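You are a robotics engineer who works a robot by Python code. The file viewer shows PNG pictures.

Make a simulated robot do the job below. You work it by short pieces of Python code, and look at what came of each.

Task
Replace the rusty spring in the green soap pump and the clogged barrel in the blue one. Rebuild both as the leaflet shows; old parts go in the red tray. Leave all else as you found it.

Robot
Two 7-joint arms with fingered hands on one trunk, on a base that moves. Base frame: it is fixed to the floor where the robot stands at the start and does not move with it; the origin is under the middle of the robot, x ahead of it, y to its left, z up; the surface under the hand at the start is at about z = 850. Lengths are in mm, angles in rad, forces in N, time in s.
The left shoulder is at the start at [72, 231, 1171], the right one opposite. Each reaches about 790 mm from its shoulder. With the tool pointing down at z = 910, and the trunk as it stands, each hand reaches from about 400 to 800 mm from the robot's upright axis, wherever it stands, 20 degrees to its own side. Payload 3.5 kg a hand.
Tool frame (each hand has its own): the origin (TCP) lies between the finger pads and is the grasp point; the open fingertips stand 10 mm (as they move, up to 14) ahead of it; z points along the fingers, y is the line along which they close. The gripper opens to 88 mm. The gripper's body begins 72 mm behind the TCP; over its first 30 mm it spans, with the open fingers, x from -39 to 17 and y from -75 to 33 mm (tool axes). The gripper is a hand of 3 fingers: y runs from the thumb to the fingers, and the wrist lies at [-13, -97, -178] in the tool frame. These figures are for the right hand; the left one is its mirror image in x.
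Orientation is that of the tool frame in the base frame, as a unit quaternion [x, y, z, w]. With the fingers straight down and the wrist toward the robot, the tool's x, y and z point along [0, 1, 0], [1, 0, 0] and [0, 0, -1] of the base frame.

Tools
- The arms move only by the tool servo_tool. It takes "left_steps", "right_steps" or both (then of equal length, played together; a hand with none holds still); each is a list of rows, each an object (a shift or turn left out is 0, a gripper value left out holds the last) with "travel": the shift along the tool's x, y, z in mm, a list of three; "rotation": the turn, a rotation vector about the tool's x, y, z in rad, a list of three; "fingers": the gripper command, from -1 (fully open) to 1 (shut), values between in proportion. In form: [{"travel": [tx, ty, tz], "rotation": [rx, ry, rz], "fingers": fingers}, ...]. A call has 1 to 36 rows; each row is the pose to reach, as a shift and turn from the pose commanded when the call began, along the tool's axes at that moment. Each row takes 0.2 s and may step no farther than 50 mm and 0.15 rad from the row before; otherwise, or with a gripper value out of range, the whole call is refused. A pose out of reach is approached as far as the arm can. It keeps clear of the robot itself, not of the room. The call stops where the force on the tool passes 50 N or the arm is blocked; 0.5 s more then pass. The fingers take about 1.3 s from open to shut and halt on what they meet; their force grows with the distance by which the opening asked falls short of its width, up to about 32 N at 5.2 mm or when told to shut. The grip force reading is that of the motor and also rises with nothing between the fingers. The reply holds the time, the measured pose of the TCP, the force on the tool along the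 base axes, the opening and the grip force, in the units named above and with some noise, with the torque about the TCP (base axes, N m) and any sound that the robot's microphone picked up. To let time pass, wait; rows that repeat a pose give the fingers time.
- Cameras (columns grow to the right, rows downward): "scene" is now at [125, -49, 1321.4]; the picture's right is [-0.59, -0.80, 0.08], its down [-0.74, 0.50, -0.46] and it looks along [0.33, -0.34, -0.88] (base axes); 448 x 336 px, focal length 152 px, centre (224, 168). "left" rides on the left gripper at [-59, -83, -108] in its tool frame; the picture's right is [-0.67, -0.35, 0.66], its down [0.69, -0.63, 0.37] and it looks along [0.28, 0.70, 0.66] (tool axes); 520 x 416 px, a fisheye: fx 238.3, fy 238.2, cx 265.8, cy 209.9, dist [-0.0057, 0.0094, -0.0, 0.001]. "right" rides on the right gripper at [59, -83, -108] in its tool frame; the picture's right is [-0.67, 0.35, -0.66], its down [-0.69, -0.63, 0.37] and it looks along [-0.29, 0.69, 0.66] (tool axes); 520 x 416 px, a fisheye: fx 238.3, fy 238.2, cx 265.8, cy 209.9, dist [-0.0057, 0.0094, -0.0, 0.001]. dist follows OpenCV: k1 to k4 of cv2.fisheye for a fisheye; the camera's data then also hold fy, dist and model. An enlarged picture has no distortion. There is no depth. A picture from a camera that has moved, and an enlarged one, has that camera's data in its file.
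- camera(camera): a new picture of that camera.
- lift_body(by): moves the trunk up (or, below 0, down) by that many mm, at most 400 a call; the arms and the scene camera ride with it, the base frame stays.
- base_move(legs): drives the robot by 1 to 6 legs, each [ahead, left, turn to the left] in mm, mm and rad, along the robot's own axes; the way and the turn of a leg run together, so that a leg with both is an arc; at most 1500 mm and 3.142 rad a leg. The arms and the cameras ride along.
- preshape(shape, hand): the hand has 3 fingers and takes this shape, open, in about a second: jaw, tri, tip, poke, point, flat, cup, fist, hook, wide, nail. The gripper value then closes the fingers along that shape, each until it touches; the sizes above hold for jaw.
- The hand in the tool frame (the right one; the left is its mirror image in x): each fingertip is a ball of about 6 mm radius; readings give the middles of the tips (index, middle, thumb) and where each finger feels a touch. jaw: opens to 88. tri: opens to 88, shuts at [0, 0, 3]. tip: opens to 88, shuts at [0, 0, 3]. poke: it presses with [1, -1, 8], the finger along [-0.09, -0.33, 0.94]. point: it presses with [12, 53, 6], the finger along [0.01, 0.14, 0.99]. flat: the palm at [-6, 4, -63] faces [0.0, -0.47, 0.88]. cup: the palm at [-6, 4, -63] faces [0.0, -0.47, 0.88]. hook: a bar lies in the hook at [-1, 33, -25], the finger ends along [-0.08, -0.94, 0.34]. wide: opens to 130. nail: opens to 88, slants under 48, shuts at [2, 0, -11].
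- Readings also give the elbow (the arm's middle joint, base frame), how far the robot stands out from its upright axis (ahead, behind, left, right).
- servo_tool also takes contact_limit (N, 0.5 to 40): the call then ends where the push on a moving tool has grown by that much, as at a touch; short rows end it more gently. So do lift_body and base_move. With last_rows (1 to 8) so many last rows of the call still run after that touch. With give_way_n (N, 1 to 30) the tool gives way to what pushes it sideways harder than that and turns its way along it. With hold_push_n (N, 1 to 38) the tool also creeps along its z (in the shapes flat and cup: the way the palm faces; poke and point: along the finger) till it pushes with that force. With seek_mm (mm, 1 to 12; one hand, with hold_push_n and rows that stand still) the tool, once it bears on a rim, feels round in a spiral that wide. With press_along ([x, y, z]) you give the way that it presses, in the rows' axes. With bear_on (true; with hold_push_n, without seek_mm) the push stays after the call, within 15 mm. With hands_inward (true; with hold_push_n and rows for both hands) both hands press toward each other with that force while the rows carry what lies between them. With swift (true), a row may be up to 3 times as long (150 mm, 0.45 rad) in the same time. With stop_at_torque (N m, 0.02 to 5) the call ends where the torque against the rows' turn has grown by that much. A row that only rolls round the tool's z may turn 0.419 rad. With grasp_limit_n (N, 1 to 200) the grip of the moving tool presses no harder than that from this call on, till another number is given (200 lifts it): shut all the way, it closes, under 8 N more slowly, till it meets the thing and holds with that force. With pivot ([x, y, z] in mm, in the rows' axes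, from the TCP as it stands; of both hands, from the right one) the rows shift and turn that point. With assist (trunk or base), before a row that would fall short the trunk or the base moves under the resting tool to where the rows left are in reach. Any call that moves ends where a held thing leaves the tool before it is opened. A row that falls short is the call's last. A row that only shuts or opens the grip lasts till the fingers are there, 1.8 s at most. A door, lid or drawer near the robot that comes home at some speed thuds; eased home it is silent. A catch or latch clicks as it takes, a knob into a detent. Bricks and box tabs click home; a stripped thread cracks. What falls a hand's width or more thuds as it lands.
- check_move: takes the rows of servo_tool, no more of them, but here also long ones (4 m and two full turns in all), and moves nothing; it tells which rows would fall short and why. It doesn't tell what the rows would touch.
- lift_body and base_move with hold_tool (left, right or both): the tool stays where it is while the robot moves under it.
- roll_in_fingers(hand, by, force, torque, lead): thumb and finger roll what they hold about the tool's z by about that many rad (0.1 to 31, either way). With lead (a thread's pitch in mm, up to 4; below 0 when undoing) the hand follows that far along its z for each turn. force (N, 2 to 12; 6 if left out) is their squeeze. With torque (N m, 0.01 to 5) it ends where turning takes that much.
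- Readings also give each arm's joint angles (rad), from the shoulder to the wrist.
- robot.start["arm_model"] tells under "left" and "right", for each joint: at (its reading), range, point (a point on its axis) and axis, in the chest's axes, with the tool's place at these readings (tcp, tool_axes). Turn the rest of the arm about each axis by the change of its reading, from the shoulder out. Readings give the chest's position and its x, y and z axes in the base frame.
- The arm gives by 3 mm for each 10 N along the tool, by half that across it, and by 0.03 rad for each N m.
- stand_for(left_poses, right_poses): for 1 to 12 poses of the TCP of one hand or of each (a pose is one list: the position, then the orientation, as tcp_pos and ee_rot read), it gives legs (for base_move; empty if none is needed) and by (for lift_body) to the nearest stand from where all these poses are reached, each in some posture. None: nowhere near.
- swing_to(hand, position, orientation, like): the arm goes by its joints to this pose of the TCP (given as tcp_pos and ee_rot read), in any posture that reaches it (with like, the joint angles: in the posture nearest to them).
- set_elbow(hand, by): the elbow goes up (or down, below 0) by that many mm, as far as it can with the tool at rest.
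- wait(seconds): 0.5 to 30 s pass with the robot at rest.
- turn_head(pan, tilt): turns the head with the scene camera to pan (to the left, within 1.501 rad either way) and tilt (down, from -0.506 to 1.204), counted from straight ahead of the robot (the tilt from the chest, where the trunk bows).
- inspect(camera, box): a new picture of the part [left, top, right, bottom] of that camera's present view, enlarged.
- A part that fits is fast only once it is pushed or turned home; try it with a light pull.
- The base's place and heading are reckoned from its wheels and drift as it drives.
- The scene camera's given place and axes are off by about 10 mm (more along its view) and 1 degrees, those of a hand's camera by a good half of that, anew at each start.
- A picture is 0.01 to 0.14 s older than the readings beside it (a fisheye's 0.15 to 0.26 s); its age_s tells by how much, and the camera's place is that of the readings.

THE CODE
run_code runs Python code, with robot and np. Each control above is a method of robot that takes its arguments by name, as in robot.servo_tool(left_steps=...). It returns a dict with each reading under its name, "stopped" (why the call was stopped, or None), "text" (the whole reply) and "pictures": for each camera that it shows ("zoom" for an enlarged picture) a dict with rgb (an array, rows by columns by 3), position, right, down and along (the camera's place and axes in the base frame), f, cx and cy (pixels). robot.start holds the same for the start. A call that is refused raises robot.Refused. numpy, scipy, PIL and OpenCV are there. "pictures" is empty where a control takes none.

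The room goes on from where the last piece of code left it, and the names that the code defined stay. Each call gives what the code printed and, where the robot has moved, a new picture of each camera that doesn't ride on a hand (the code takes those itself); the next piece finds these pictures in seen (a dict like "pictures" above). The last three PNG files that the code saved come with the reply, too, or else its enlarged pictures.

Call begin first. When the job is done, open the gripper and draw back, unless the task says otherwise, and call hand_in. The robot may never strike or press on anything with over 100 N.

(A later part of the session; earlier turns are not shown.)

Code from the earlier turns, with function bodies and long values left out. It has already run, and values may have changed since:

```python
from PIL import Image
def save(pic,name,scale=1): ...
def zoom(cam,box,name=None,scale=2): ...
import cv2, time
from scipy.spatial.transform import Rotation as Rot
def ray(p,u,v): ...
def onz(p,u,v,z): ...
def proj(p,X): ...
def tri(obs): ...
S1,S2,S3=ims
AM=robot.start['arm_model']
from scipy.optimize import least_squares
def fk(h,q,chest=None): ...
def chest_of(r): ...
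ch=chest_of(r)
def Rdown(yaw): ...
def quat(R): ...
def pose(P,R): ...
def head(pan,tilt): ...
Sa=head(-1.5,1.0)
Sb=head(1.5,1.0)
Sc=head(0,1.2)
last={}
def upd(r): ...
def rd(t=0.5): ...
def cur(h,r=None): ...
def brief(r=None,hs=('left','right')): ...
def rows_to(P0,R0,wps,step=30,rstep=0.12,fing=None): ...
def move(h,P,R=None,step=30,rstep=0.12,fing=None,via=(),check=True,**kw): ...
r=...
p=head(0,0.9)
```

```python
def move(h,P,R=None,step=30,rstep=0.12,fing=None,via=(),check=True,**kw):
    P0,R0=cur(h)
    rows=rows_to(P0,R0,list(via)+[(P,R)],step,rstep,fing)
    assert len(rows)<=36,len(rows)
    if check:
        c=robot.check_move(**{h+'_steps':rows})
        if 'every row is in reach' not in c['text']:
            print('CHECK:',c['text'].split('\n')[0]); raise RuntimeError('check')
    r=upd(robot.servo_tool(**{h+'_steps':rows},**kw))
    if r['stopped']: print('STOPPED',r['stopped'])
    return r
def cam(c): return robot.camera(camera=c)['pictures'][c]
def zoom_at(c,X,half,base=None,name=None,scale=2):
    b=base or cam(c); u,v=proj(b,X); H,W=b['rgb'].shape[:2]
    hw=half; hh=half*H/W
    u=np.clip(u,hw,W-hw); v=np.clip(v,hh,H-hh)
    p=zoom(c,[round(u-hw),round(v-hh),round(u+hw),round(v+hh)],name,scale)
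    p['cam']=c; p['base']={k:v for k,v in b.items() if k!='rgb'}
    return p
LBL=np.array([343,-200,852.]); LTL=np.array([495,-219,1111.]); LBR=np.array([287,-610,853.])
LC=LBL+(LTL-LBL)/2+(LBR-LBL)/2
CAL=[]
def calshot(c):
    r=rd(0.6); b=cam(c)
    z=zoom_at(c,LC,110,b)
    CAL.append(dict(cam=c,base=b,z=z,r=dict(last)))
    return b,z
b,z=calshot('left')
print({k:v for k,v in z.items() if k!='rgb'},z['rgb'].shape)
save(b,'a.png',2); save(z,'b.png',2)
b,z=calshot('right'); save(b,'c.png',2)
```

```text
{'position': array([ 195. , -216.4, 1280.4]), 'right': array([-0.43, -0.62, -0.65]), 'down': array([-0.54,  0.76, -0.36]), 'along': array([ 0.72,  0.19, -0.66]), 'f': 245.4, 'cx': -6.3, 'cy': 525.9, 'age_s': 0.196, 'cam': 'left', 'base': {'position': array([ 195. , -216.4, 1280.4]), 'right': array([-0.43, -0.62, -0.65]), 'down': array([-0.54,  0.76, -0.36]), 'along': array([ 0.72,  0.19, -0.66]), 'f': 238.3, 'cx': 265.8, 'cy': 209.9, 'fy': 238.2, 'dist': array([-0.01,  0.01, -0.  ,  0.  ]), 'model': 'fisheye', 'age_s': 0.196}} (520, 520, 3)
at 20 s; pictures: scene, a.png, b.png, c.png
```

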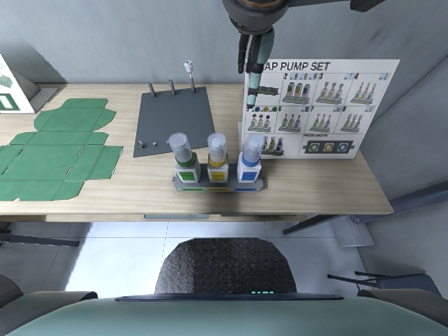

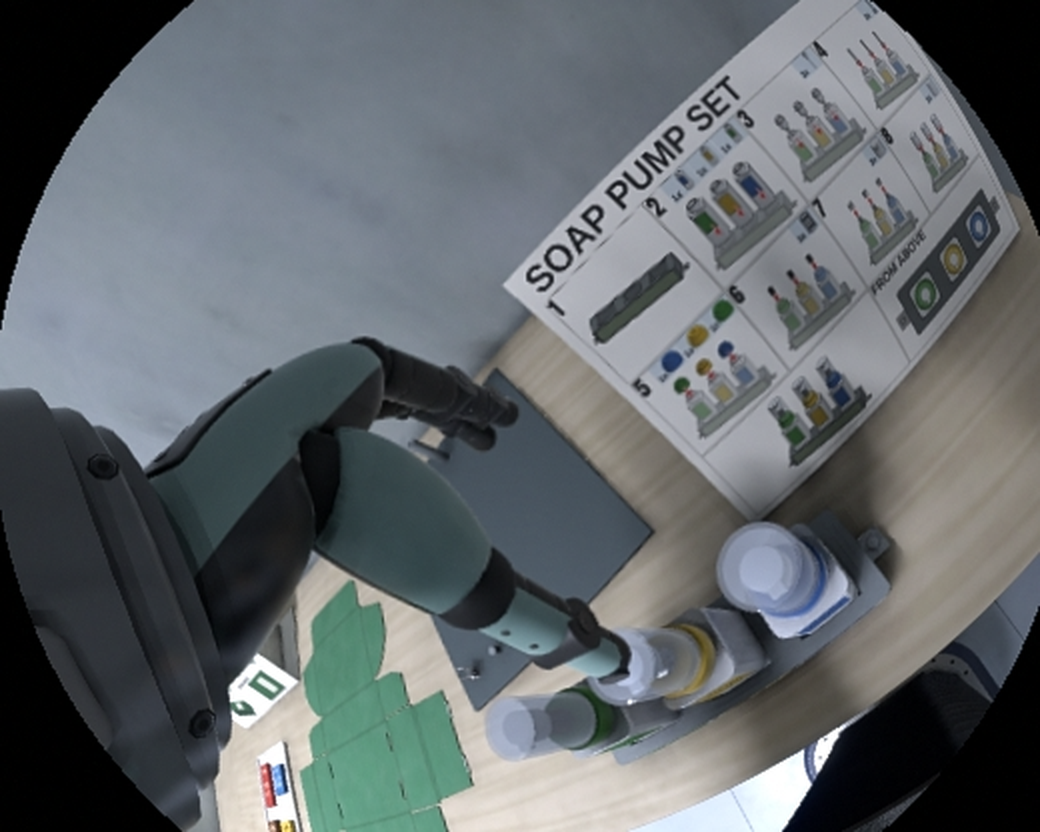

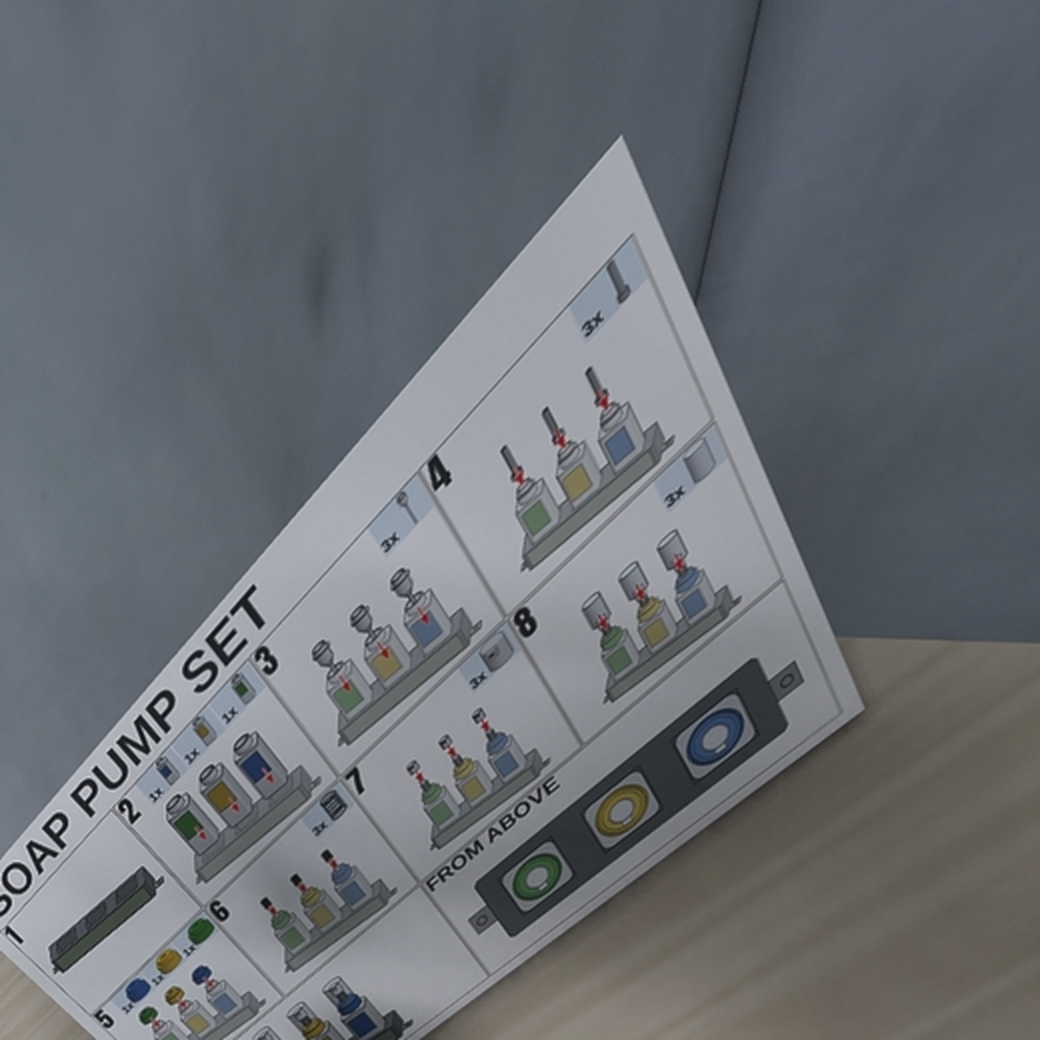

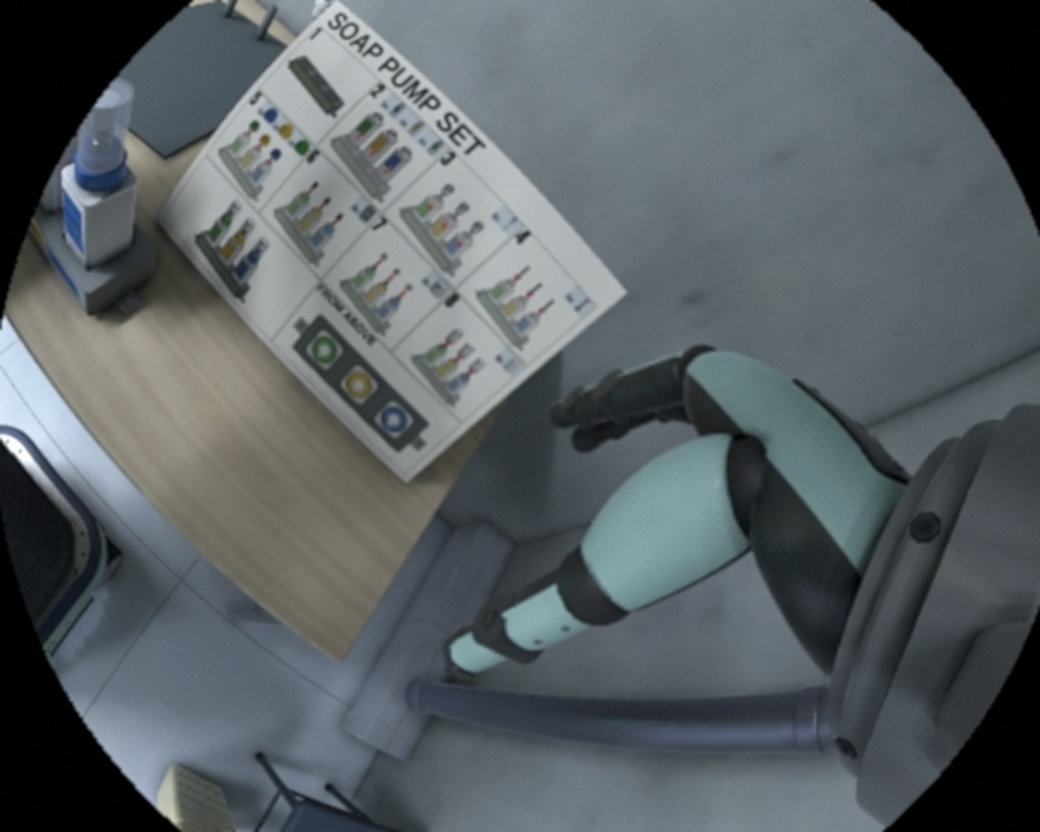

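```python
def Rt(yaw,tx=0,ty=0): return Rdown(yaw)@Rot.from_rotvec([tx,ty,0]).as_matrix()
LU=(LBR-LBL); LV=(LTL-LBL)
CAL=[]
def calshot(c):
    r=rd(1.0); b=cam(c); zs=[]
    for s,t in [(0.25,0.35),(0.75,0.3),(0.25,0.75),(0.75,0.75)]:
        X=LBL+s*LU+t*LV; u,v=proj(b,X); d=np.linalg.norm(X-b['position'])
        if 20<u<500 and 20<v<396:
            half=np.clip(105/d*b['f'],25,70)
            try: zs.append(zoom_at(c,X,half,b))
            except robot.Refused as e: print(e)
    CAL.append(dict(cam=c,base=b,z=zs,r=dict(last)))
    return b
LP=[([285,-167,1171],Rt(-0.13)),([300,-200,1180],Rt(-0.55)),([300,-220,1200],Rt(-0.8,0.0,0.0)),([330,-200,1200],Rt(-0.6,-0.35,0)),([300,-120,1150],Rt(-0.7,-0.3,-0.3)),([300,-100,1150],Rt(-0.4,0.1,0.3)),([380,0,1160],Rt(-0.9)),([330,-60,1130],Rt(-0.2,-0.4,0.2)),([250,-150,1140],Rt(-0.9,-0.2,0.0))]
bs=[]
for P,R in LP:
    try:
        move('left',P,R); bs.append(calshot('left')); brief(hs=['left'])
    except RuntimeError: pass
def sheet(ps,name,cols=3,scale=1):
    a=[Image.fromarray(np.asarray(p['rgb'] if isinstance(p,dict) else p).astype(np.uint8)) for p in ps]
    w=max(i.width for i in a); h=max(i.height for i in a); rows=(len(a)+cols-1)//cols
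    S=Image.new('RGB',(w*cols,h*rows))
    for k,i in enumerate(a): S.paste(i,((k%cols)*w,(k//cols)*h))
    if scale!=1: S=S.resize((int(S.width*scale),int(S.height*scale)),Image.LANCZOS)
    S.save(name)
sheet(bs,'a.png')
```

```text
left [ 284.9 -167.4 1171.4] z [-0.003, 0.0, -1.0] yaw -0.129 F [-0.3, 0.1, -0.3] T [-0.03, -0.02, 0.01] w 87.5 g 0.1 elb [239.1, 139.9, 1345.7]
left [ 302.  -201.1 1179.2] z [0.009, 0.0, -1.0] yaw -0.544 F [0.0, 0.1, 0.6] T [-0.02, -0.01, -0.01] w 87.5 g 0.2 elb [270.3, 135.7, 1300.6]
left [ 299.1 -219.8 1199.4] z [-0.004, 0.005, -1.0] yaw -0.804 F [0.2, -0.1, 0.1] T [0.0, 0.03, 0.02] w 87.5 g 0.0 elb [281.7, 125.0, 1280.5]
left [ 328.5 -201.1 1199.1] z [0.282, -0.199, -0.939] yaw -0.603 F [-1.2, 0.0, 0.1] T [0.0, 0.0, 0.02] w 87.5 g 0.1 elb [282.5, 166.8, 1268.9]
left [ 299.4 -121.3 1152.6] z [0.038, -0.411, -0.911] yaw -0.656 F [0.4, 0.1, -0.2] T [-0.01, 0.01, -0.02] w 87.5 g 0.1 elb [266.9, 285.5, 1184.3]
left [ 300.6  -97.8 1149.2] z [0.02, 0.314, -0.949] yaw -0.385 F [-0.4, 0.4, -0.5] T [0.0, -0.01, 0.02] w 87.5 g 0.0 elb [251.3, 176.0, 1328.3]
left [ 380.9   -1.1 1158.8] z [0.001, -0.002, -1.0] yaw -0.896 F [0.0, 0.7, 0.2] T [0.01, 0.03, -0.03] w 87.5 g 0.1 elb [239.9, 319.1, 1201.0]
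left [ 328.9  -60.5 1129.5] z [0.416, 0.11, -0.903] yaw -0.244 F [0.1, 0.3, 0.3] T [0.02, 0.0, -0.02] w 87.9 g 0.0 elb [261.4, 222.0, 1293.9]
left [ 253.2 -149.  1138.6] z [0.127, -0.158, -0.979] yaw -0.892 F [-0.6, -0.5, 0.0] T [-0.02, 0.0, -0.02] w 87.9 g 0.1 elb [288.7, 211.8, 1207.0]
at 43 s; pictures: scene, a.png
```

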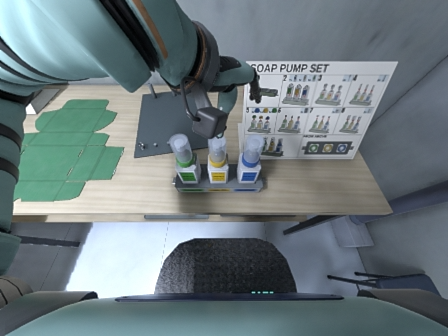

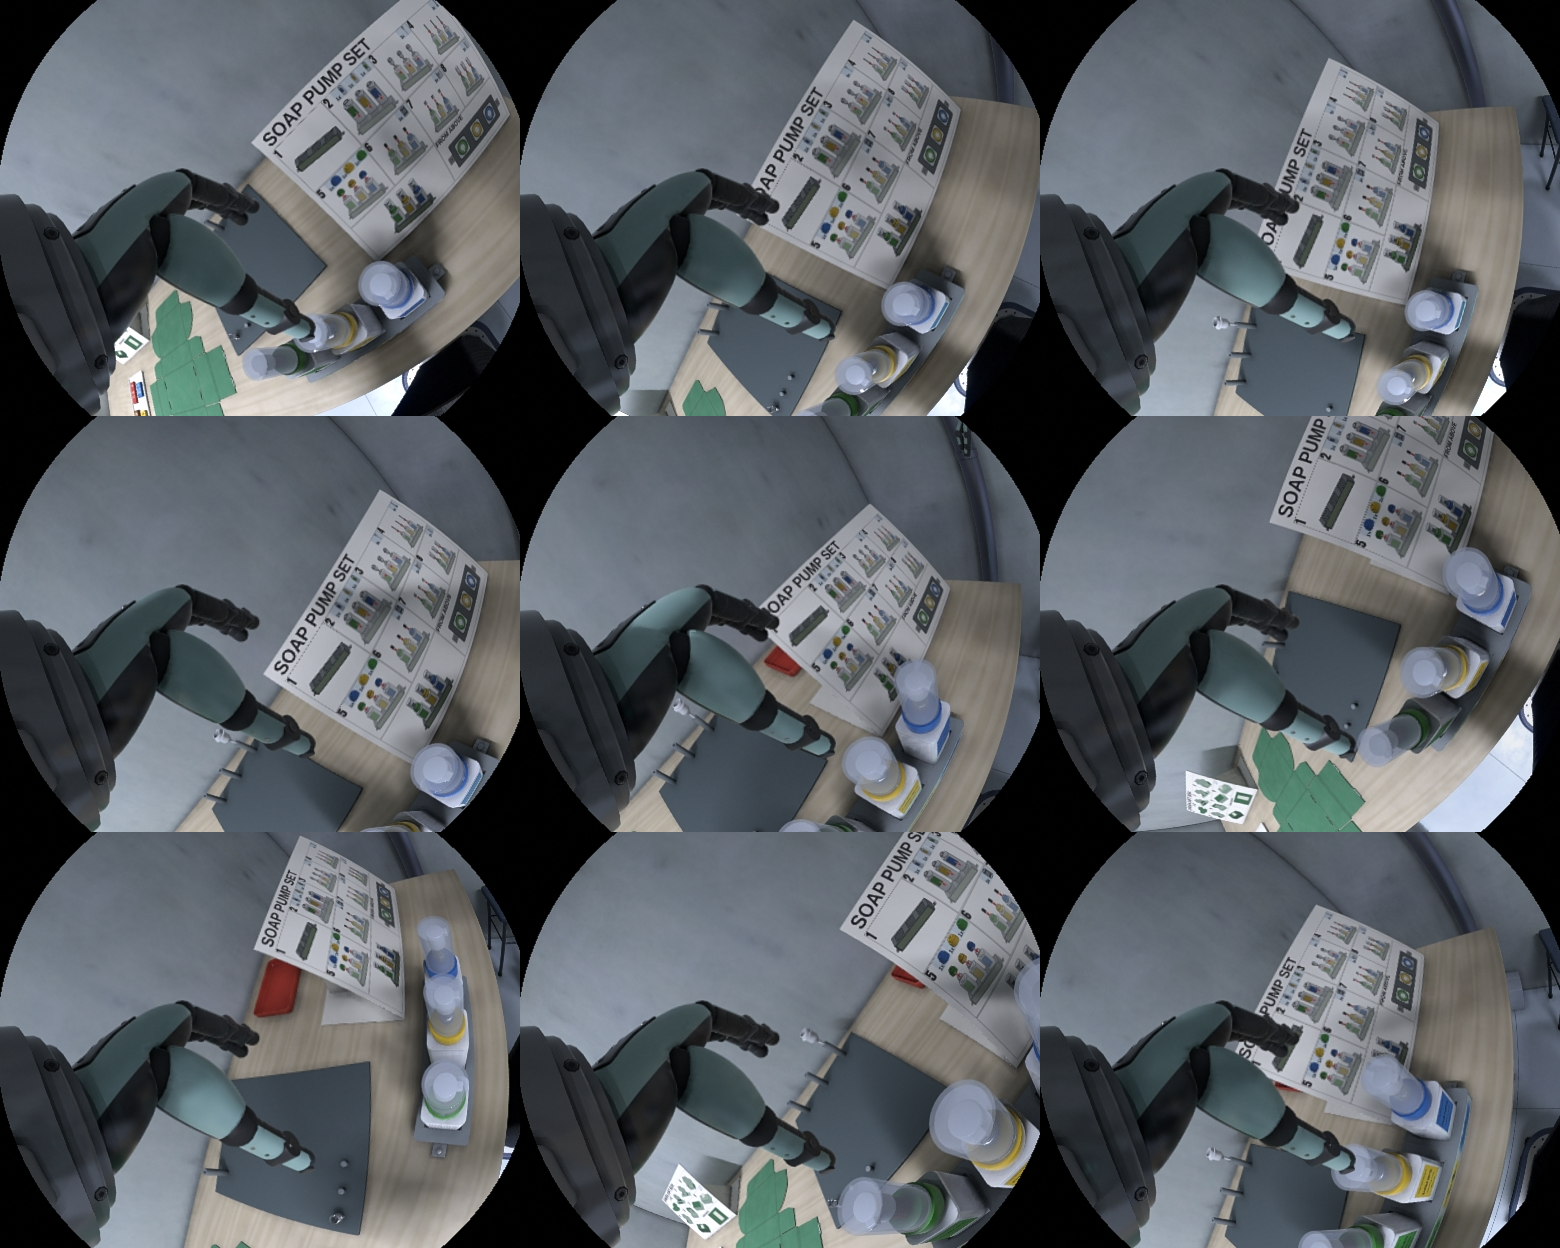

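```python
move('left',[380,130,1150],Rt(-0.5),via=[([300,-60,1170],Rt(-0.7))])
RP=[([123,-558,1184],Rt(-0.13)),([200,-500,1170],Rt(-0.4)),([230,-450,1130],Rt(-0.1,-0.3,0)),([250,-400,1150],Rt(-0.3,-0.2,-0.3)),([200,-400,1100],Rt(-0.5,-0.3,0.2)),([250,-520,1100],Rt(0.1,-0.2,0.2)),([250,-520,1150],Rt(0.3,0.0,0.0)),([250,-330,1190],Rt(-0.5,0.0,0.0)),([200,-450,1050],Rt(0.1,-0.5,-0.2))]
bs=[]
for P,R in RP:
    try:
        move('right',P,R); bs.append(calshot('right')); brief(hs=['right'])
    except RuntimeError: pass
sheet(bs,'a.png')
move('right',[170,-520,1050],Rt(0.1))
for pan,tilt in [(0,0.9),(-0.4,0.7),(0.2,1.1),(-0.3,1.1)]:
    head(pan,tilt); calshot('scene')
head(0,0.9)
```

```text
right [ 122.8 -557.4 1184.2] z [-0.003, 0.0, -1.0] yaw -0.130 F [-0.1, -0.5, -0.2] T [-0.01, 0.02, 0.05] w 87.6 g 0.1 elb [95.2, -290.5, 1432.7]
right [ 199.7 -502.1 1172.8] z [0.001, 0.003, -1.0] yaw -0.401 F [-0.6, -0.1, 0.2] T [0.0, 0.02, 0.0] w 87.6 g 0.1 elb [227.7, -250.5, 1226.0]
CHECK: right hand would fall short: row 2, 3, 4 (row 2: the arm would meet the robot's body; short by 16.0 mm and 0.087 rad; another posture of the arm reaches the last pose; with assist the robot looks for a place from which the rows are in reach)
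CHECK: right hand would fall short: row 1, 2, 3, 4 (row 1: the arm would meet the robot's body; short by 5.0 mm and 0.017 rad; another posture of the arm reaches the last pose; with assist the robot looks for a place from which the rows are in reach)
CHECK: right hand would fall short: row 2, 3, 4, 5 (row 2: the arm would meet the robot's body; short by 23.0 mm and 0.07 rad; the last pose is in reach with the trunk moved by -150.0 mm; with assist the robot looks for a place from which the rows are in reach)
right [ 249.  -519.1 1098. ] z [0.179, 0.215, -0.96] yaw 0.080 F [0.0, -0.6, 0.0] T [-0.04, -0.01, -0.01] w 87.6 g 0.0 elb [208.5, -310.7, 1314.5]
right [ 249.5 -520.2 1150. ] z [-0.004, -0.005, -1.0] yaw 0.297 F [1.5, -0.6, -0.1] T [-0.02, -0.03, 0.01] w 87.6 g 0.0 elb [167.8, -275.8, 1371.8]
CHECK: right hand would fall short: row 3, 4, 5, 6, 7 (row 3: the arm would meet the robot's body; short by 18.0 mm and 0.07 rad; another posture of the arm reaches the last pose; with assist the robot looks for a place from which the rows are in reach)
CHECK: right hand would fall short: row 4, 5 (row 4: joint 4 at its end (1 is at the shoulder); short by 25.0 mm and 0.105 rad; the last pose is in reach with the trunk moved by 100.0 mm; with assist the robot looks for a place from which the rows are in reach)
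at 69 s; pictures: scene, a.png
```

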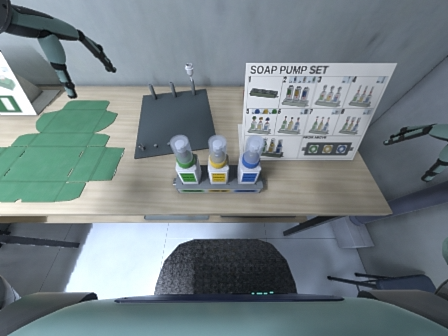

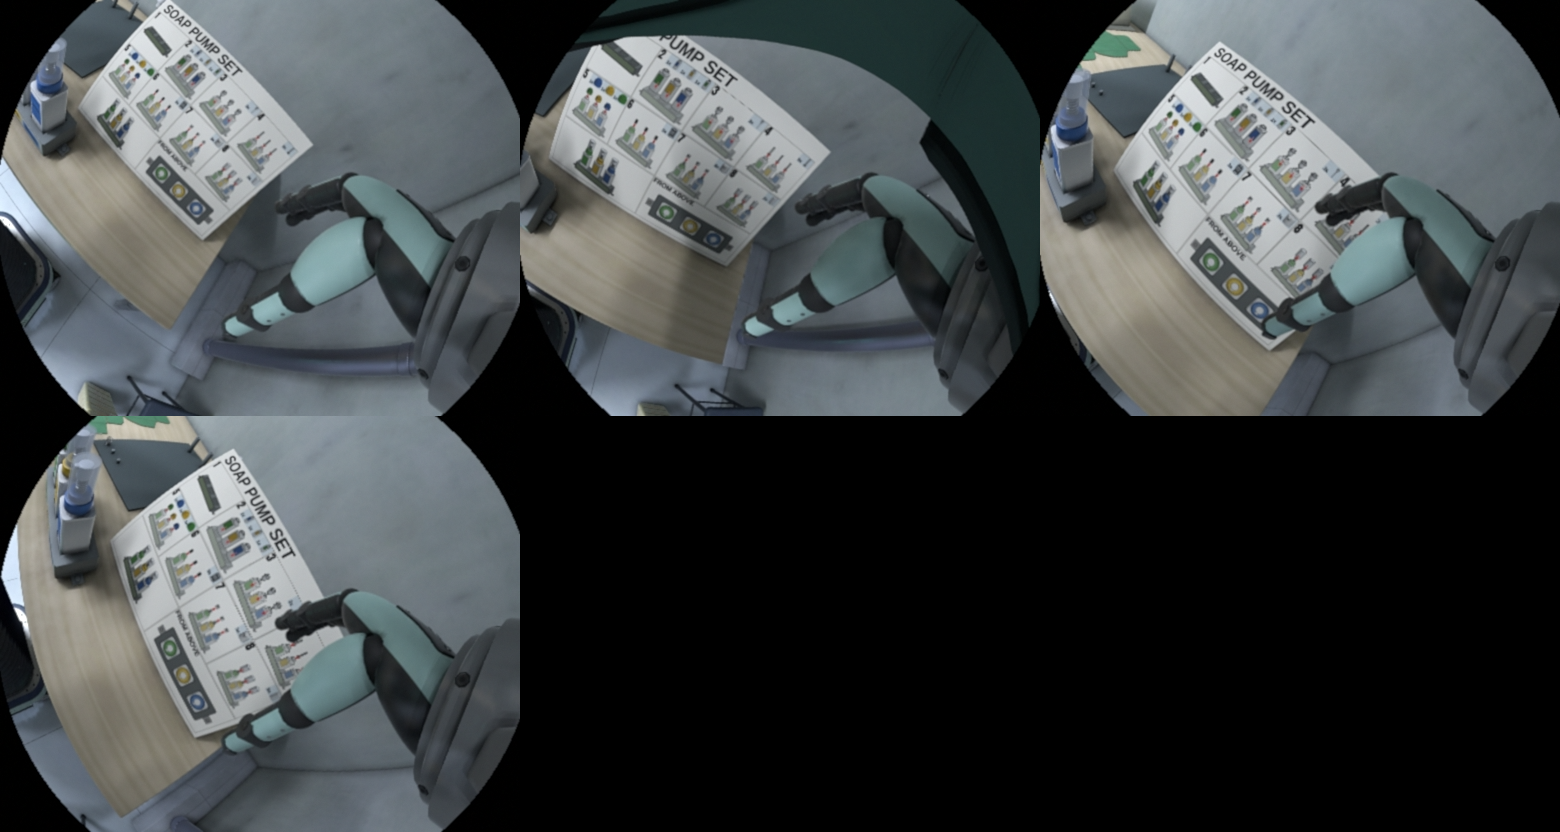

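```python
RP=[([190,-540,1080],Rt(0.3,-0.3,0.0)),([200,-540,1130],Rt(0.6,-0.3,0.2)),([170,-480,1120],Rt(0.4,-0.5,-0.1)),([220,-430,1170],Rt(0.3,-0.2,0.1)),([200,-520,1060],Rt(0.2,-0.6,0.3))]
bs=[]
for P,R in RP:
    try:
        move('right',P,R); bs.append(calshot('right')); brief(hs=['right'])
    except RuntimeError: pass
sheet(bs,'a.png')
# rectify to the leaflet plane
e1=LU/np.linalg.norm(LU); e2=LV-e1*(LV@e1); e2/=np.linalg.norm(e2); en=np.cross(e1,e2)
PX=2.0
gs,gt=np.meshgrid(np.arange(-20,440,1/PX),np.arange(320,-20,-1/PX))
G=LBL+gs[...,None]*e1+gt[...,None]*e2
def rect(p,G=G):
    uv=proj(p,G).astype(np.float32); g=cv2.cvtColor(np.asarray(p['rgb']).astype(np.uint8),cv2.COLOR_RGB2GRAY)
    im=cv2.remap(g,uv[...,0],uv[...,1],cv2.INTER_CUBIC)
    m=(uv[...,0]>2)&(uv[...,1]>2)&(uv[...,0]<g.shape[1]-3)&(uv[...,1]<g.shape[0]-3)&(((G-p['position'])@p['along'])>0)
    return im,m
def mosaic(c):
    out=np.zeros(G.shape[:2],np.uint8); M=np.zeros(G.shape[:2],bool)
    for z in sorted(c['z'],key=lambda z:z['f']):
        im,m=rect(z); out[m]=im[m]; M|=m
    return out,M
ref,refM=mosaic([c for c in CAL if c['cam']=='scene'][1])
Image.fromarray(np.hstack([ref,mosaic(CAL[3])[0]])).save('b.png')
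```

```text
right [ 189.7 -539.6 1080.2] z [0.28, 0.086, -0.956] yaw 0.300 F [-0.4, -0.6, -0.2] T [-0.05, 0.0, 0.0] w 87.6 g 0.0 elb [133.2, -383.8, 1399.6]
right [ 202.2 -539.3 1130.4] z [0.132, 0.326, -0.936] yaw 0.569 F [-0.2, -0.5, -0.5] T [0.0, -0.03, -0.02] w 87.6 g 0.1 elb [95.2, -411.0, 1415.5]
right [ 167.5 -479.  1120.4] z [0.479, 0.104, -0.872] yaw 0.431 F [0.2, 0.0, -0.2] T [0.01, 0.03, -0.01] w 87.6 g 0.0 elb [79.7, -362.7, 1445.3]
right [ 219.2 -431.8 1170.4] z [0.162, 0.15, -0.975] yaw 0.293 F [1.1, -0.3, -0.2] T [0.01, 0.01, -0.05] w 87.6 g 0.1 elb [88.7, -229.3, 1425.9]
right [ 197.4 -519.6 1058.3] z [0.49, 0.382, -0.784] yaw 0.085 F [-0.7, -0.6, -0.7] T [-0.03, 0.0, -0.02] w 87.6 g 0.1 elb [76.0, -473.0, 1391.3]
at 82 s; pictures: scene, a.png, b.png
```

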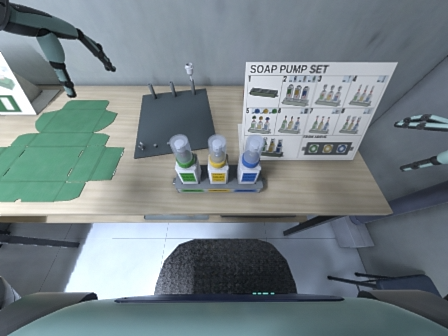

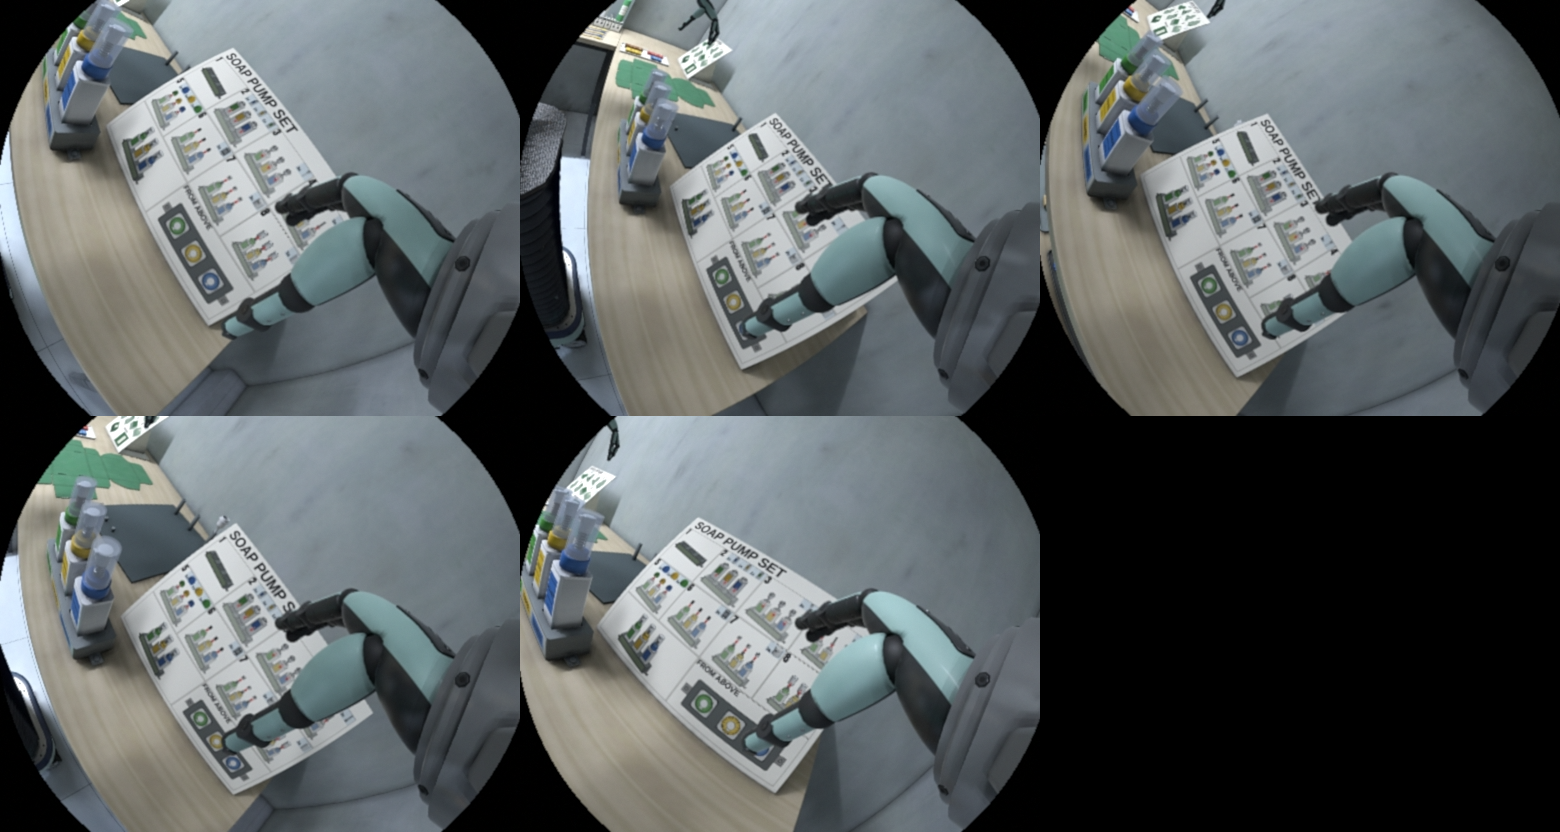

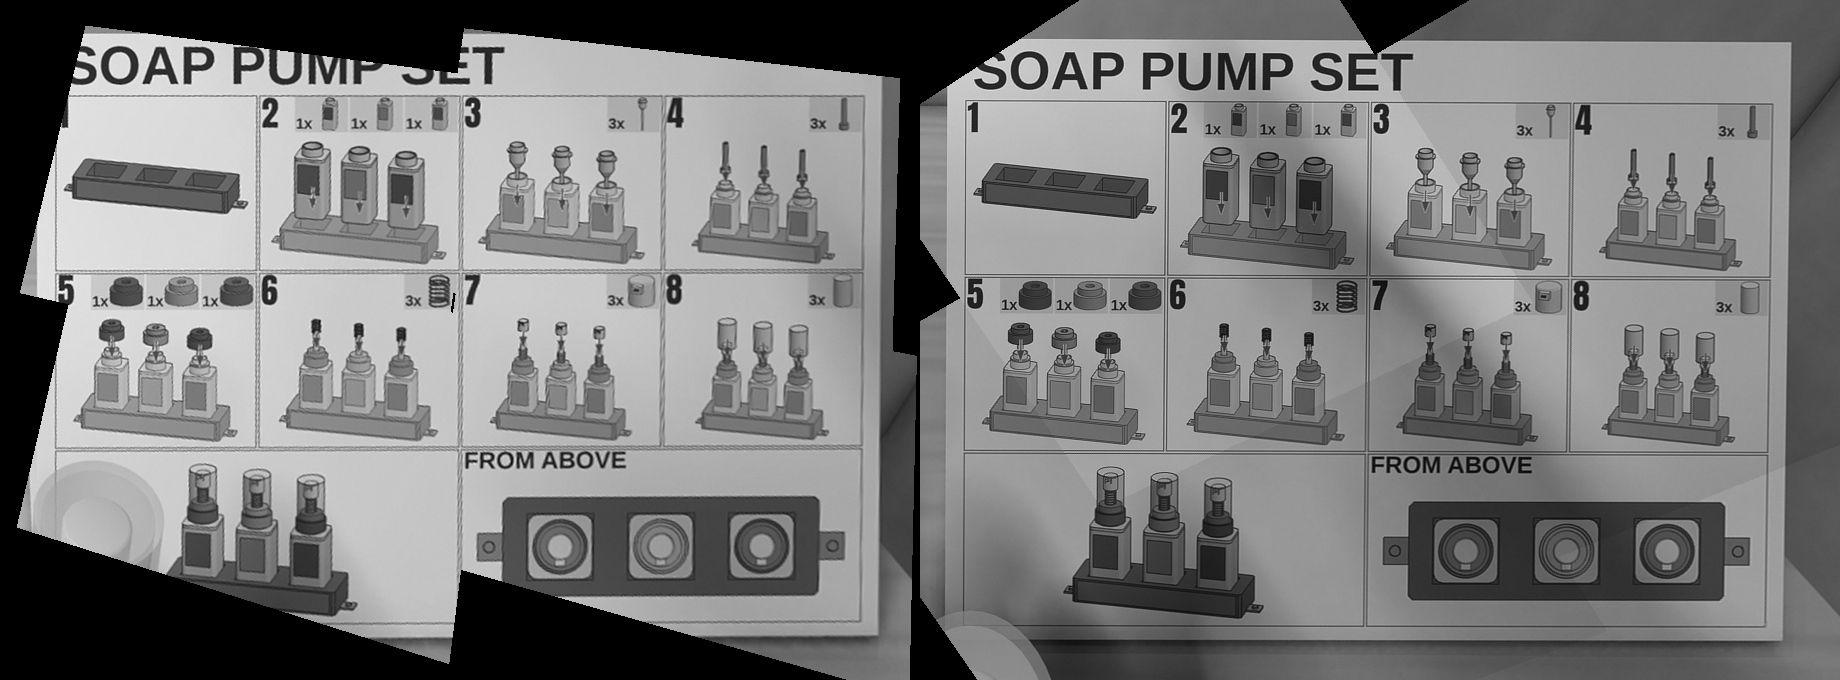

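```python
ref,refM=mosaic(CAL[3])
mask=np.zeros_like(ref); mask[45:630,45:855]=255; mask[590:,:140]=0
cs=cv2.goodFeaturesToTrack(ref,160,0.03,28,mask=mask,blockSize=9).reshape(-1,2).round().astype(int)
def hp(im): 
    f=im.astype(np.float32); return cv2.GaussianBlur(f,(0,0),1.0)-cv2.GaussianBlur(f,(0,0),8)
refh=hp(ref)
def match(z,G=G,SR=30):
    im,m=rect(z,G); h=hp(im); out=[]; w=18
    for k,(x,y) in enumerate(cs):
        if x-w<0 or y-w<0: continue
        T=refh[y-w:y+w+1,x-w:x+w+1]
        x0,y0=max(0,x-w-SR),max(0,y-w-SR); W=h[y0:y+w+SR+1,x0:x+w+SR+1]
        if not m[y,x]: continue
        c=cv2.matchTemplate(W,T,cv2.TM_CCOEFF_NORMED); _,mx,_,(i,j)=cv2.minMaxLoc(c)
        if mx<0.85 or i in(0,c.shape[1]-1) or j in(0,c.shape[0]-1): continue
        di=0.5*(c[j,i-1]-c[j,i+1])/(c[j,i-1]-2*c[j,i]+c[j,i+1]); dj=0.5*(c[j-1,i]-c[j+1,i])/(c[j-1,i]-2*c[j,i]+c[j+1,i])
        X=x0+i+w+di; Y=y0+j+w+dj
        if not m[int(Y)-w:int(Y)+w+1,int(X)-w:int(X)+w+1].all(): continue
        P=LBL+(-20+X/PX)*e1+(320-Y/PX)*e2
        u,v=proj(z,P); out.append((k,(u-z['cx'])/z['f'],(v-z['cy'])/z['f']))
    return out
def axes(p):
    A=np.stack([p['right'],p['down'],p['along']],1); U,_,V=np.linalg.svd(A); return U@V
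OBS=[]
for i,c in enumerate(CAL):
    o=[]
    for z in c['z']: o+=match(z)
    c['obs']=np.array(o); c['A']=axes(c['z'][0]); c['p']=np.mean([z['position'] for z in c['z']],0)
    print(i,c['cam'],len(o),np.ptp([z['position'] for z in c['z']]+[c['base']['position']],axis=0))
st=np.stack([-20+cs[:,0]/PX,320-cs[:,1]/PX],1)
from scipy.sparse import lil_matrix
cams=['left','right','scene']
def solve(sp=0.4,sr=0.001):
    N=len(CAL); K=len(st)
    def unpack(x): return x[:18].reshape(3,6),x[18:21],x[21:21+2*K].reshape(K,2),x[21+2*K:].reshape(N,6)
    def res(x):
        M,pl,d,E=unpack(x); s=st+d
        W=LBL+s[:,:1]*e1+s[:,1:]*e2+(pl[0]+pl[1]*(s[:,:1]-200)/200+pl[2]*(s[:,1:]-150)/150)*en
        out=[]
        for i,c in enumerate(CAL):
            m=M[cams.index(c['cam'])]+E[i]
            A=c['A']@Rot.from_rotvec(m[3:]/1000).as_matrix(); p=c['p']+c['A']@m[:3]
            Q=(W[c['obs'][:,0].astype(int)]-p)@A
            d_=np.c_[c['obs'][:,1:],np.ones(len(Q))]; d_/=np.linalg.norm(d_,axis=1)[:,None]
            out.append((np.cross(Q/np.linalg.norm(Q,axis=1)[:,None],d_)/0.0004).ravel())
        out.append((E/np.array([sp]*3+[sr*1000]*3)).ravel()); out.append((M/np.array([8]*3+[15]*3)).ravel()); out.append(d.ravel()/30)
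        return np.concatenate(out)
    x0=np.zeros(21+2*K+6*N)
    s=least_squares(res,x0,loss='soft_l1',x_scale='jac',max_nfev=25)
    M,pl,d,E=unpack(s.x); cov=np.linalg.inv(s.jac.T@s.jac)
    print('med res',np.median(abs(s.fun))); print(M); print('sd',np.sqrt(np.diag(cov))[:18].reshape(3,6)); print(pl); print(E)
    return M,pl,d,E
t0=time.time(); M,pl,dd,E=solve(); print(time.time()-t0)
```

```text
0 left 268 [0. 0. 0.]
1 left 219 [0. 0. 0.]
2 left 207 [0. 0. 0.]
3 left 240 [0. 0. 0.]
4 left 242 [0. 0. 0.]
5 left 122 [0. 0. 0.]
6 left 296 [0. 0. 0.]
7 left 161 [0. 0. 0.]
8 left 199 [0. 0. 0.]
9 right 188 [0. 0. 0.]
10 right 195 [0. 0. 0.]
11 right 158 [0. 0. 0.]
12 right 185 [0. 0. 0.]
13 scene 83 [0. 0. 0.]
14 scene 142 [0. 0. 0.]
15 scene 33 [0. 0. 0.]
16 scene 69 [0. 0. 0.]
17 right 186 [0. 0. 0.]
18 right 157 [0. 0. 0.]
19 right 163 [0. 0. 0.]
20 right 151 [0. 0. 0.]
21 right 177 [0. 0. 0.]
med res 0.11308262085228324
[[ 1.15 -1.5  -1.75 -1.52 -2.16 -4.78]
 [-4.08 -3.37 -5.02 -1.38  0.47 -7.63]
 [-2.64  3.57  1.2   1.73  3.02  1.37]]
sd [[0.66 0.61 0.61 1.13 1.04 0.9 ]
 [0.76 0.66 0.72 1.12 1.06 0.94]
 [2.65 0.7  0.86 1.15 1.18 1.09]]
[ 2.64 -1.03  1.39]
[[ 0.21 -1.3   1.76  0.32 -0.94  1.  ]
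 [ 0.27  0.21  1.38  1.21  0.3  -0.48]
 [ 0.75 -0.96 -1.23 -1.1  -0.68 -0.46]
 [ 0.23 -0.4  -0.55  0.26 -0.26  1.33]
 [-0.43  1.42  0.36  0.78 -0.48  0.12]
 [ 0.01 -0.27 -0.17 -0.38  0.5  -0.42]
 [-0.03  0.37 -0.24 -0.12  0.39 -0.34]
 [-0.07  0.14  0.85  1.17  0.    1.29]
 [-0.17  0.07 -0.72 -1.94  0.73 -1.73]
 [ 0.22 -1.69 -0.03 -0.25  0.1  -2.42]
 [ 0.13 -1.87  0.74 -0.84 -0.63 -1.06]
 [-0.02 -0.53  1.14  0.73  0.24 -1.16]
 [-0.39 -1.33 -0.14  0.24  1.13 -0.87]
 [-2.59 -0.06  0.08  0.2  -0.11  0.31]
 [-2.17  0.16 -0.55 -0.2   0.11  0.51]
 [-2.27 -0.19  0.13  0.18 -0.72 -0.77]
 [-2.05  0.13  0.13 -0.08  0.65 -0.17]
 [ 0.77  0.44 -0.14  0.52  0.86  1.65]
 [ 0.92  0.89 -1.18  0.53  1.3   0.51]
 [-0.32  0.42  0.04 -0.5  -0.99  1.34]
 [ 0.    0.22  0.39 -0.02 -0.11  0.75]
 [ 0.36 -0.51 -0.87 -1.05 -0.09  0.17]]
185.01243925094604
at 82 s; pictures: none, as the robot has not moved
```

```python
for i,c in enumerate(CAL): print(i,c['cam'],c['r']['robot x, y, heading'],c['r']['chest position'],c['r']['chest axes'][0],c['r']['chest axes'][1])
import scipy.sparse as sps
def solve2(sp=1.0,sr=0.001,it=8):
    N=len(CAL); K=len(st)
    vi=np.concatenate([[i]*len(c['obs']) for i,c in enumerate(CAL)]); ki=np.concatenate([c['obs'][:,0] for c in CAL]).astype(int)
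    D=np.concatenate([c['obs'][:,1:] for c in CAL]); D=np.c_[D,np.ones(len(D))]; D/=np.linalg.norm(D,axis=1)[:,None]
    ci=np.array([cams.index(c['cam']) for c in CAL]); As=np.array([c['A'] for c in CAL]); ps=np.array([c['p'] for c in CAL])
    def f(m,pl,d):
        s=st+d; W=LBL+s[:,:1]*e1+s[:,1:]*e2+(pl[0]+pl[1]*(s[:,:1]-200)/200+pl[2]*(s[:,1:]-150)/150)*en
        A=As@Rot.from_rotvec(m[:,3:]/1000).as_matrix(); p=ps+np.einsum('nij,nj->ni',As,m[:,:3])
        Q=np.einsum('ni,nij->nj',W[ki]-p[vi],A[vi]); Q/=np.linalg.norm(Q,axis=1)[:,None]
        return np.cross(Q,D)/0.0002
    M=np.zeros((3,6));E=np.zeros((N,6));pl=np.zeros(3);d=np.zeros((K,2)); n=len(D); nv=21+2*K+6*N
    pw=np.r_[np.tile([1/8]*3+[1/15]*3,3),[1e-3]*3,[1/30]*(2*K),np.tile([1/sp]*3+[1/(sr*1000)]*3,N)]
    for _ in range(it):
        m=M[ci]+E; r0=f(m,pl,d); w=1/np.sqrt(1+(r0**2).sum(1)/2)
        I=[];Jc=[];V=[]; rr=np.arange(3*n).reshape(n,3)
        def add(dv,col): I.append(rr.ravel()); Jc.append(np.repeat(col,3)); V.append((dv*w[:,None]).ravel())
        for a in range(6):
            mm=m.copy(); mm[:,a]+=1e-3; dv=(f(mm,pl,d)-r0)/1e-3; add(dv,ci[vi]*6+a); add(dv,21+2*K+vi*6+a)
        for a in range(3):
            q=pl.copy(); q[a]+=1e-3; add((f(m,q,d)-r0)/1e-3,np.full(n,18+a))
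        for a in range(2):
            q=d.copy(); q[:,a]+=1e-3; add((f(m,pl,q)-r0)/1e-3,21+2*ki+a)
        J=sps.csr_matrix((np.concatenate(V),(np.concatenate(I),np.concatenate(Jc))),shape=(3*n,nv))
        x=np.r_[M.ravel(),pl,d.ravel(),E.ravel()]
        H=(J.T@J).toarray()+np.diag(pw**2); g=J.T@(r0*w[:,None]).ravel()+pw**2*x
        x=x-np.linalg.solve(H,g)
        M,pl,d,E=x[:18].reshape(3,6),x[18:21],x[21:21+2*K].reshape(K,2),x[21+2*K:].reshape(N,6)
    print('med',np.median(np.linalg.norm(r0,axis=1))*0.2,'mrad'); print(M); print('sd',np.sqrt(np.diag(np.linalg.inv(H)))[:18].reshape(3,6)); print(pl)
    for i in range(N): print(i,CAL[i]['cam'],As[i]@E[i,:3],As[i]@E[i,3:])
    return M,pl,d,E
M,pl,dd,E=solve2()
```

```text
0 left [-103.5, -77.8, -0.132] [-89.2, -81.5, 1146.7] [0.9815, -0.1283, -0.1423] [0.1297, 0.9915, 0.0007]
1 left [-103.5, -77.8, -0.132] [-89.1, -81.5, 1146.7] [0.9815, -0.1283, -0.1424] [0.1297, 0.9915, 0.0007]
2 left [-103.5, -77.8, -0.132] [-88.4, -81.6, 1143.6] [0.9808, -0.1282, -0.147] [0.1297, 0.9915, 0.0007]
3 left [-103.5, -77.8, -0.132] [-88.5, -81.4, 1143.6] [0.9808, -0.1282, -0.1469] [0.1297, 0.9915, 0.0006]
4 left [-103.5, -77.8, -0.132] [-88.7, -80.4, 1150.6] [0.9819, -0.1285, -0.1393] [0.1297, 0.9915, 0.0]
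5 left [-103.5, -77.8, -0.132] [-89.7, -80.3, 1148.1] [0.9813, -0.1283, -0.1433] [0.1297, 0.9915, 0.0005]
6 left [-103.5, -77.8, -0.132] [-89.7, -80.2, 1152.6] [0.9822, -0.1285, -0.1371] [0.1297, 0.9915, -0.0002]
7 left [-103.5, -77.8, -0.132] [-91.2, -80.4, 1153.4] [0.9822, -0.1285, -0.137] [0.1297, 0.9915, 0.0002]
8 left [-103.5, -77.8, -0.132] [-89.7, -81.1, 1151.3] [0.982, -0.1284, -0.1387] [0.1297, 0.9916, 0.0003]
9 right [-103.5, -77.8, -0.132] [-90.6, -79.8, 1152.7] [0.9823, -0.1286, -0.1365] [0.1297, 0.9916, -0.0006]
10 right [-103.5, -77.8, -0.132] [-89.2, -79.5, 1149.9] [0.9816, -0.1286, -0.1413] [0.1297, 0.9915, -0.0009]
11 right [-103.5, -77.8, -0.132] [-89.1, -79.8, 1150.5] [0.9818, -0.1285, -0.1397] [0.1297, 0.9915, -0.0006]
12 right [-103.5, -77.8, -0.132] [-89.7, -80.3, 1153.0] [0.9823, -0.1286, -0.1365] [0.1297, 0.9916, -0.0007]
13 scene [-103.5, -77.8, -0.132] [-90.6, -80.0, 1153.5] [0.9821, -0.1286, -0.1373] [0.1297, 0.9915, -0.0006]
14 scene [-103.5, -77.8, -0.132] [-90.6, -80.0, 1153.5] [0.9821, -0.1286, -0.1373] [0.1297, 0.9915, -0.0006]
15 scene [-103.5, -77.8, -0.132] [-90.6, -80.0, 1153.5] [0.9821, -0.1286, -0.1373] [0.1297, 0.9915, -0.0006]
16 scene [-103.5, -77.8, -0.132] [-90.6, -80.0, 1153.5] [0.9821, -0.1286, -0.1373] [0.1297, 0.9915, -0.0006]
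17 right [-103.5, -77.8, -0.132] [-90.8, -80.3, 1153.5] [0.9822, -0.1285, -0.1372] [0.1297, 0.9916, -0.0003]
18 right [-103.5, -77.8, -0.132] [-90.8, -80.5, 1153.5] [0.9822, -0.1285, -0.1372] [0.1297, 0.9916, -0.0001]
19 right [-103.5, -77.8, -0.132] [-90.9, -80.1, 1153.0] [0.9821, -0.1286, -0.1375] [0.1297, 0.9915, -0.0004]
20 right [-103.5, -77.8, -0.132] [-90.4, -79.0, 1153.8] [0.9823, -0.1286, -0.1362] [0.1297, 0.9916, -0.0009]
21 right [-103.5, -77.8, -0.132] [-89.5, -81.2, 1150.8] [0.982, -0.1285, -0.1385] [0.1297, 0.9916, 0.0]
med 0.09893877651244834 mrad
[[ 1.24 -2.25 -2.27  1.6  -1.54 -4.87]
 [-3.96 -5.08 -6.45 -3.2   3.16 -8.14]
 [-4.93  3.09  1.19  2.71  6.02  2.84]]
sd [[0.9  0.85 0.79 0.86 0.86 0.75]
 [0.99 0.83 0.83 0.94 0.78 0.74]
 [0.91 0.97 1.12 0.89 0.96 0.95]]
[ 5.49 -0.42  1.52]
0 left [ 1.13 -0.18 -0.61] [ 0.81  0.04 -0.78]
1 left [ 0.33  0.51 -1.07] [-1.24 -0.38 -0.93]
2 left [-1.79 -0.25  0.67] [ 0.63 -1.06  1.01]
3 left [-0.82 -0.03  0.4 ] [ 0.44 -0.49 -0.46]
4 left [ 0.67  0.49 -1.05] [-0.23 -0.08 -0.58]
5 left [-0.42 -0.03  0.65] [-0.12  0.15  0.67]
6 left [-0.13 -0.5  -0.08] [ 0.25 -0.23  0.07]
7 left [0.66 0.31 0.37] [-0.26  0.18 -1.01]
8 left [0.02 0.28 0.62] [0.07 1.52 1.88]
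9 right [0.26 0.83 0.38] [-1.02  0.77  0.73]
10 right [ 0.36 -0.24 -0.19] [ 0.48  0.41 -0.28]
11 right [ 0.43  0.11 -0.62] [-0.56 -1.06  0.92]
12 right [-0.67  0.99  0.02] [-0.6  -0.5  -0.38]
13 scene [ 0.09  0.11 -0.07] [0.08 0.07 0.15]
14 scene [-0.71  0.29  0.18] [-0.05 -0.33  0.16]
15 scene [ 0.46  0.1  -0.35] [0.05 0.19 0.19]
16 scene [ 0.06 -0.01 -0.07] [-0.31  0.16 -0.41]
17 right [-0.02 -0.92  0.52] [ 1.26 -0.79 -0.66]
18 right [-0.51 -0.88  0.22] [ 0.46 -0.67 -0.39]
19 right [ 0.7  -0.4  -0.29] [0.43 1.62 0.45]
20 right [ 0.03 -0.46 -0.94] [ 0.67  0.31 -0.42]
21 right [-0.25  0.3   1.01] [-0.73  0.34  0.22]
at 82 s; pictures: none, as the robot has not moved
```

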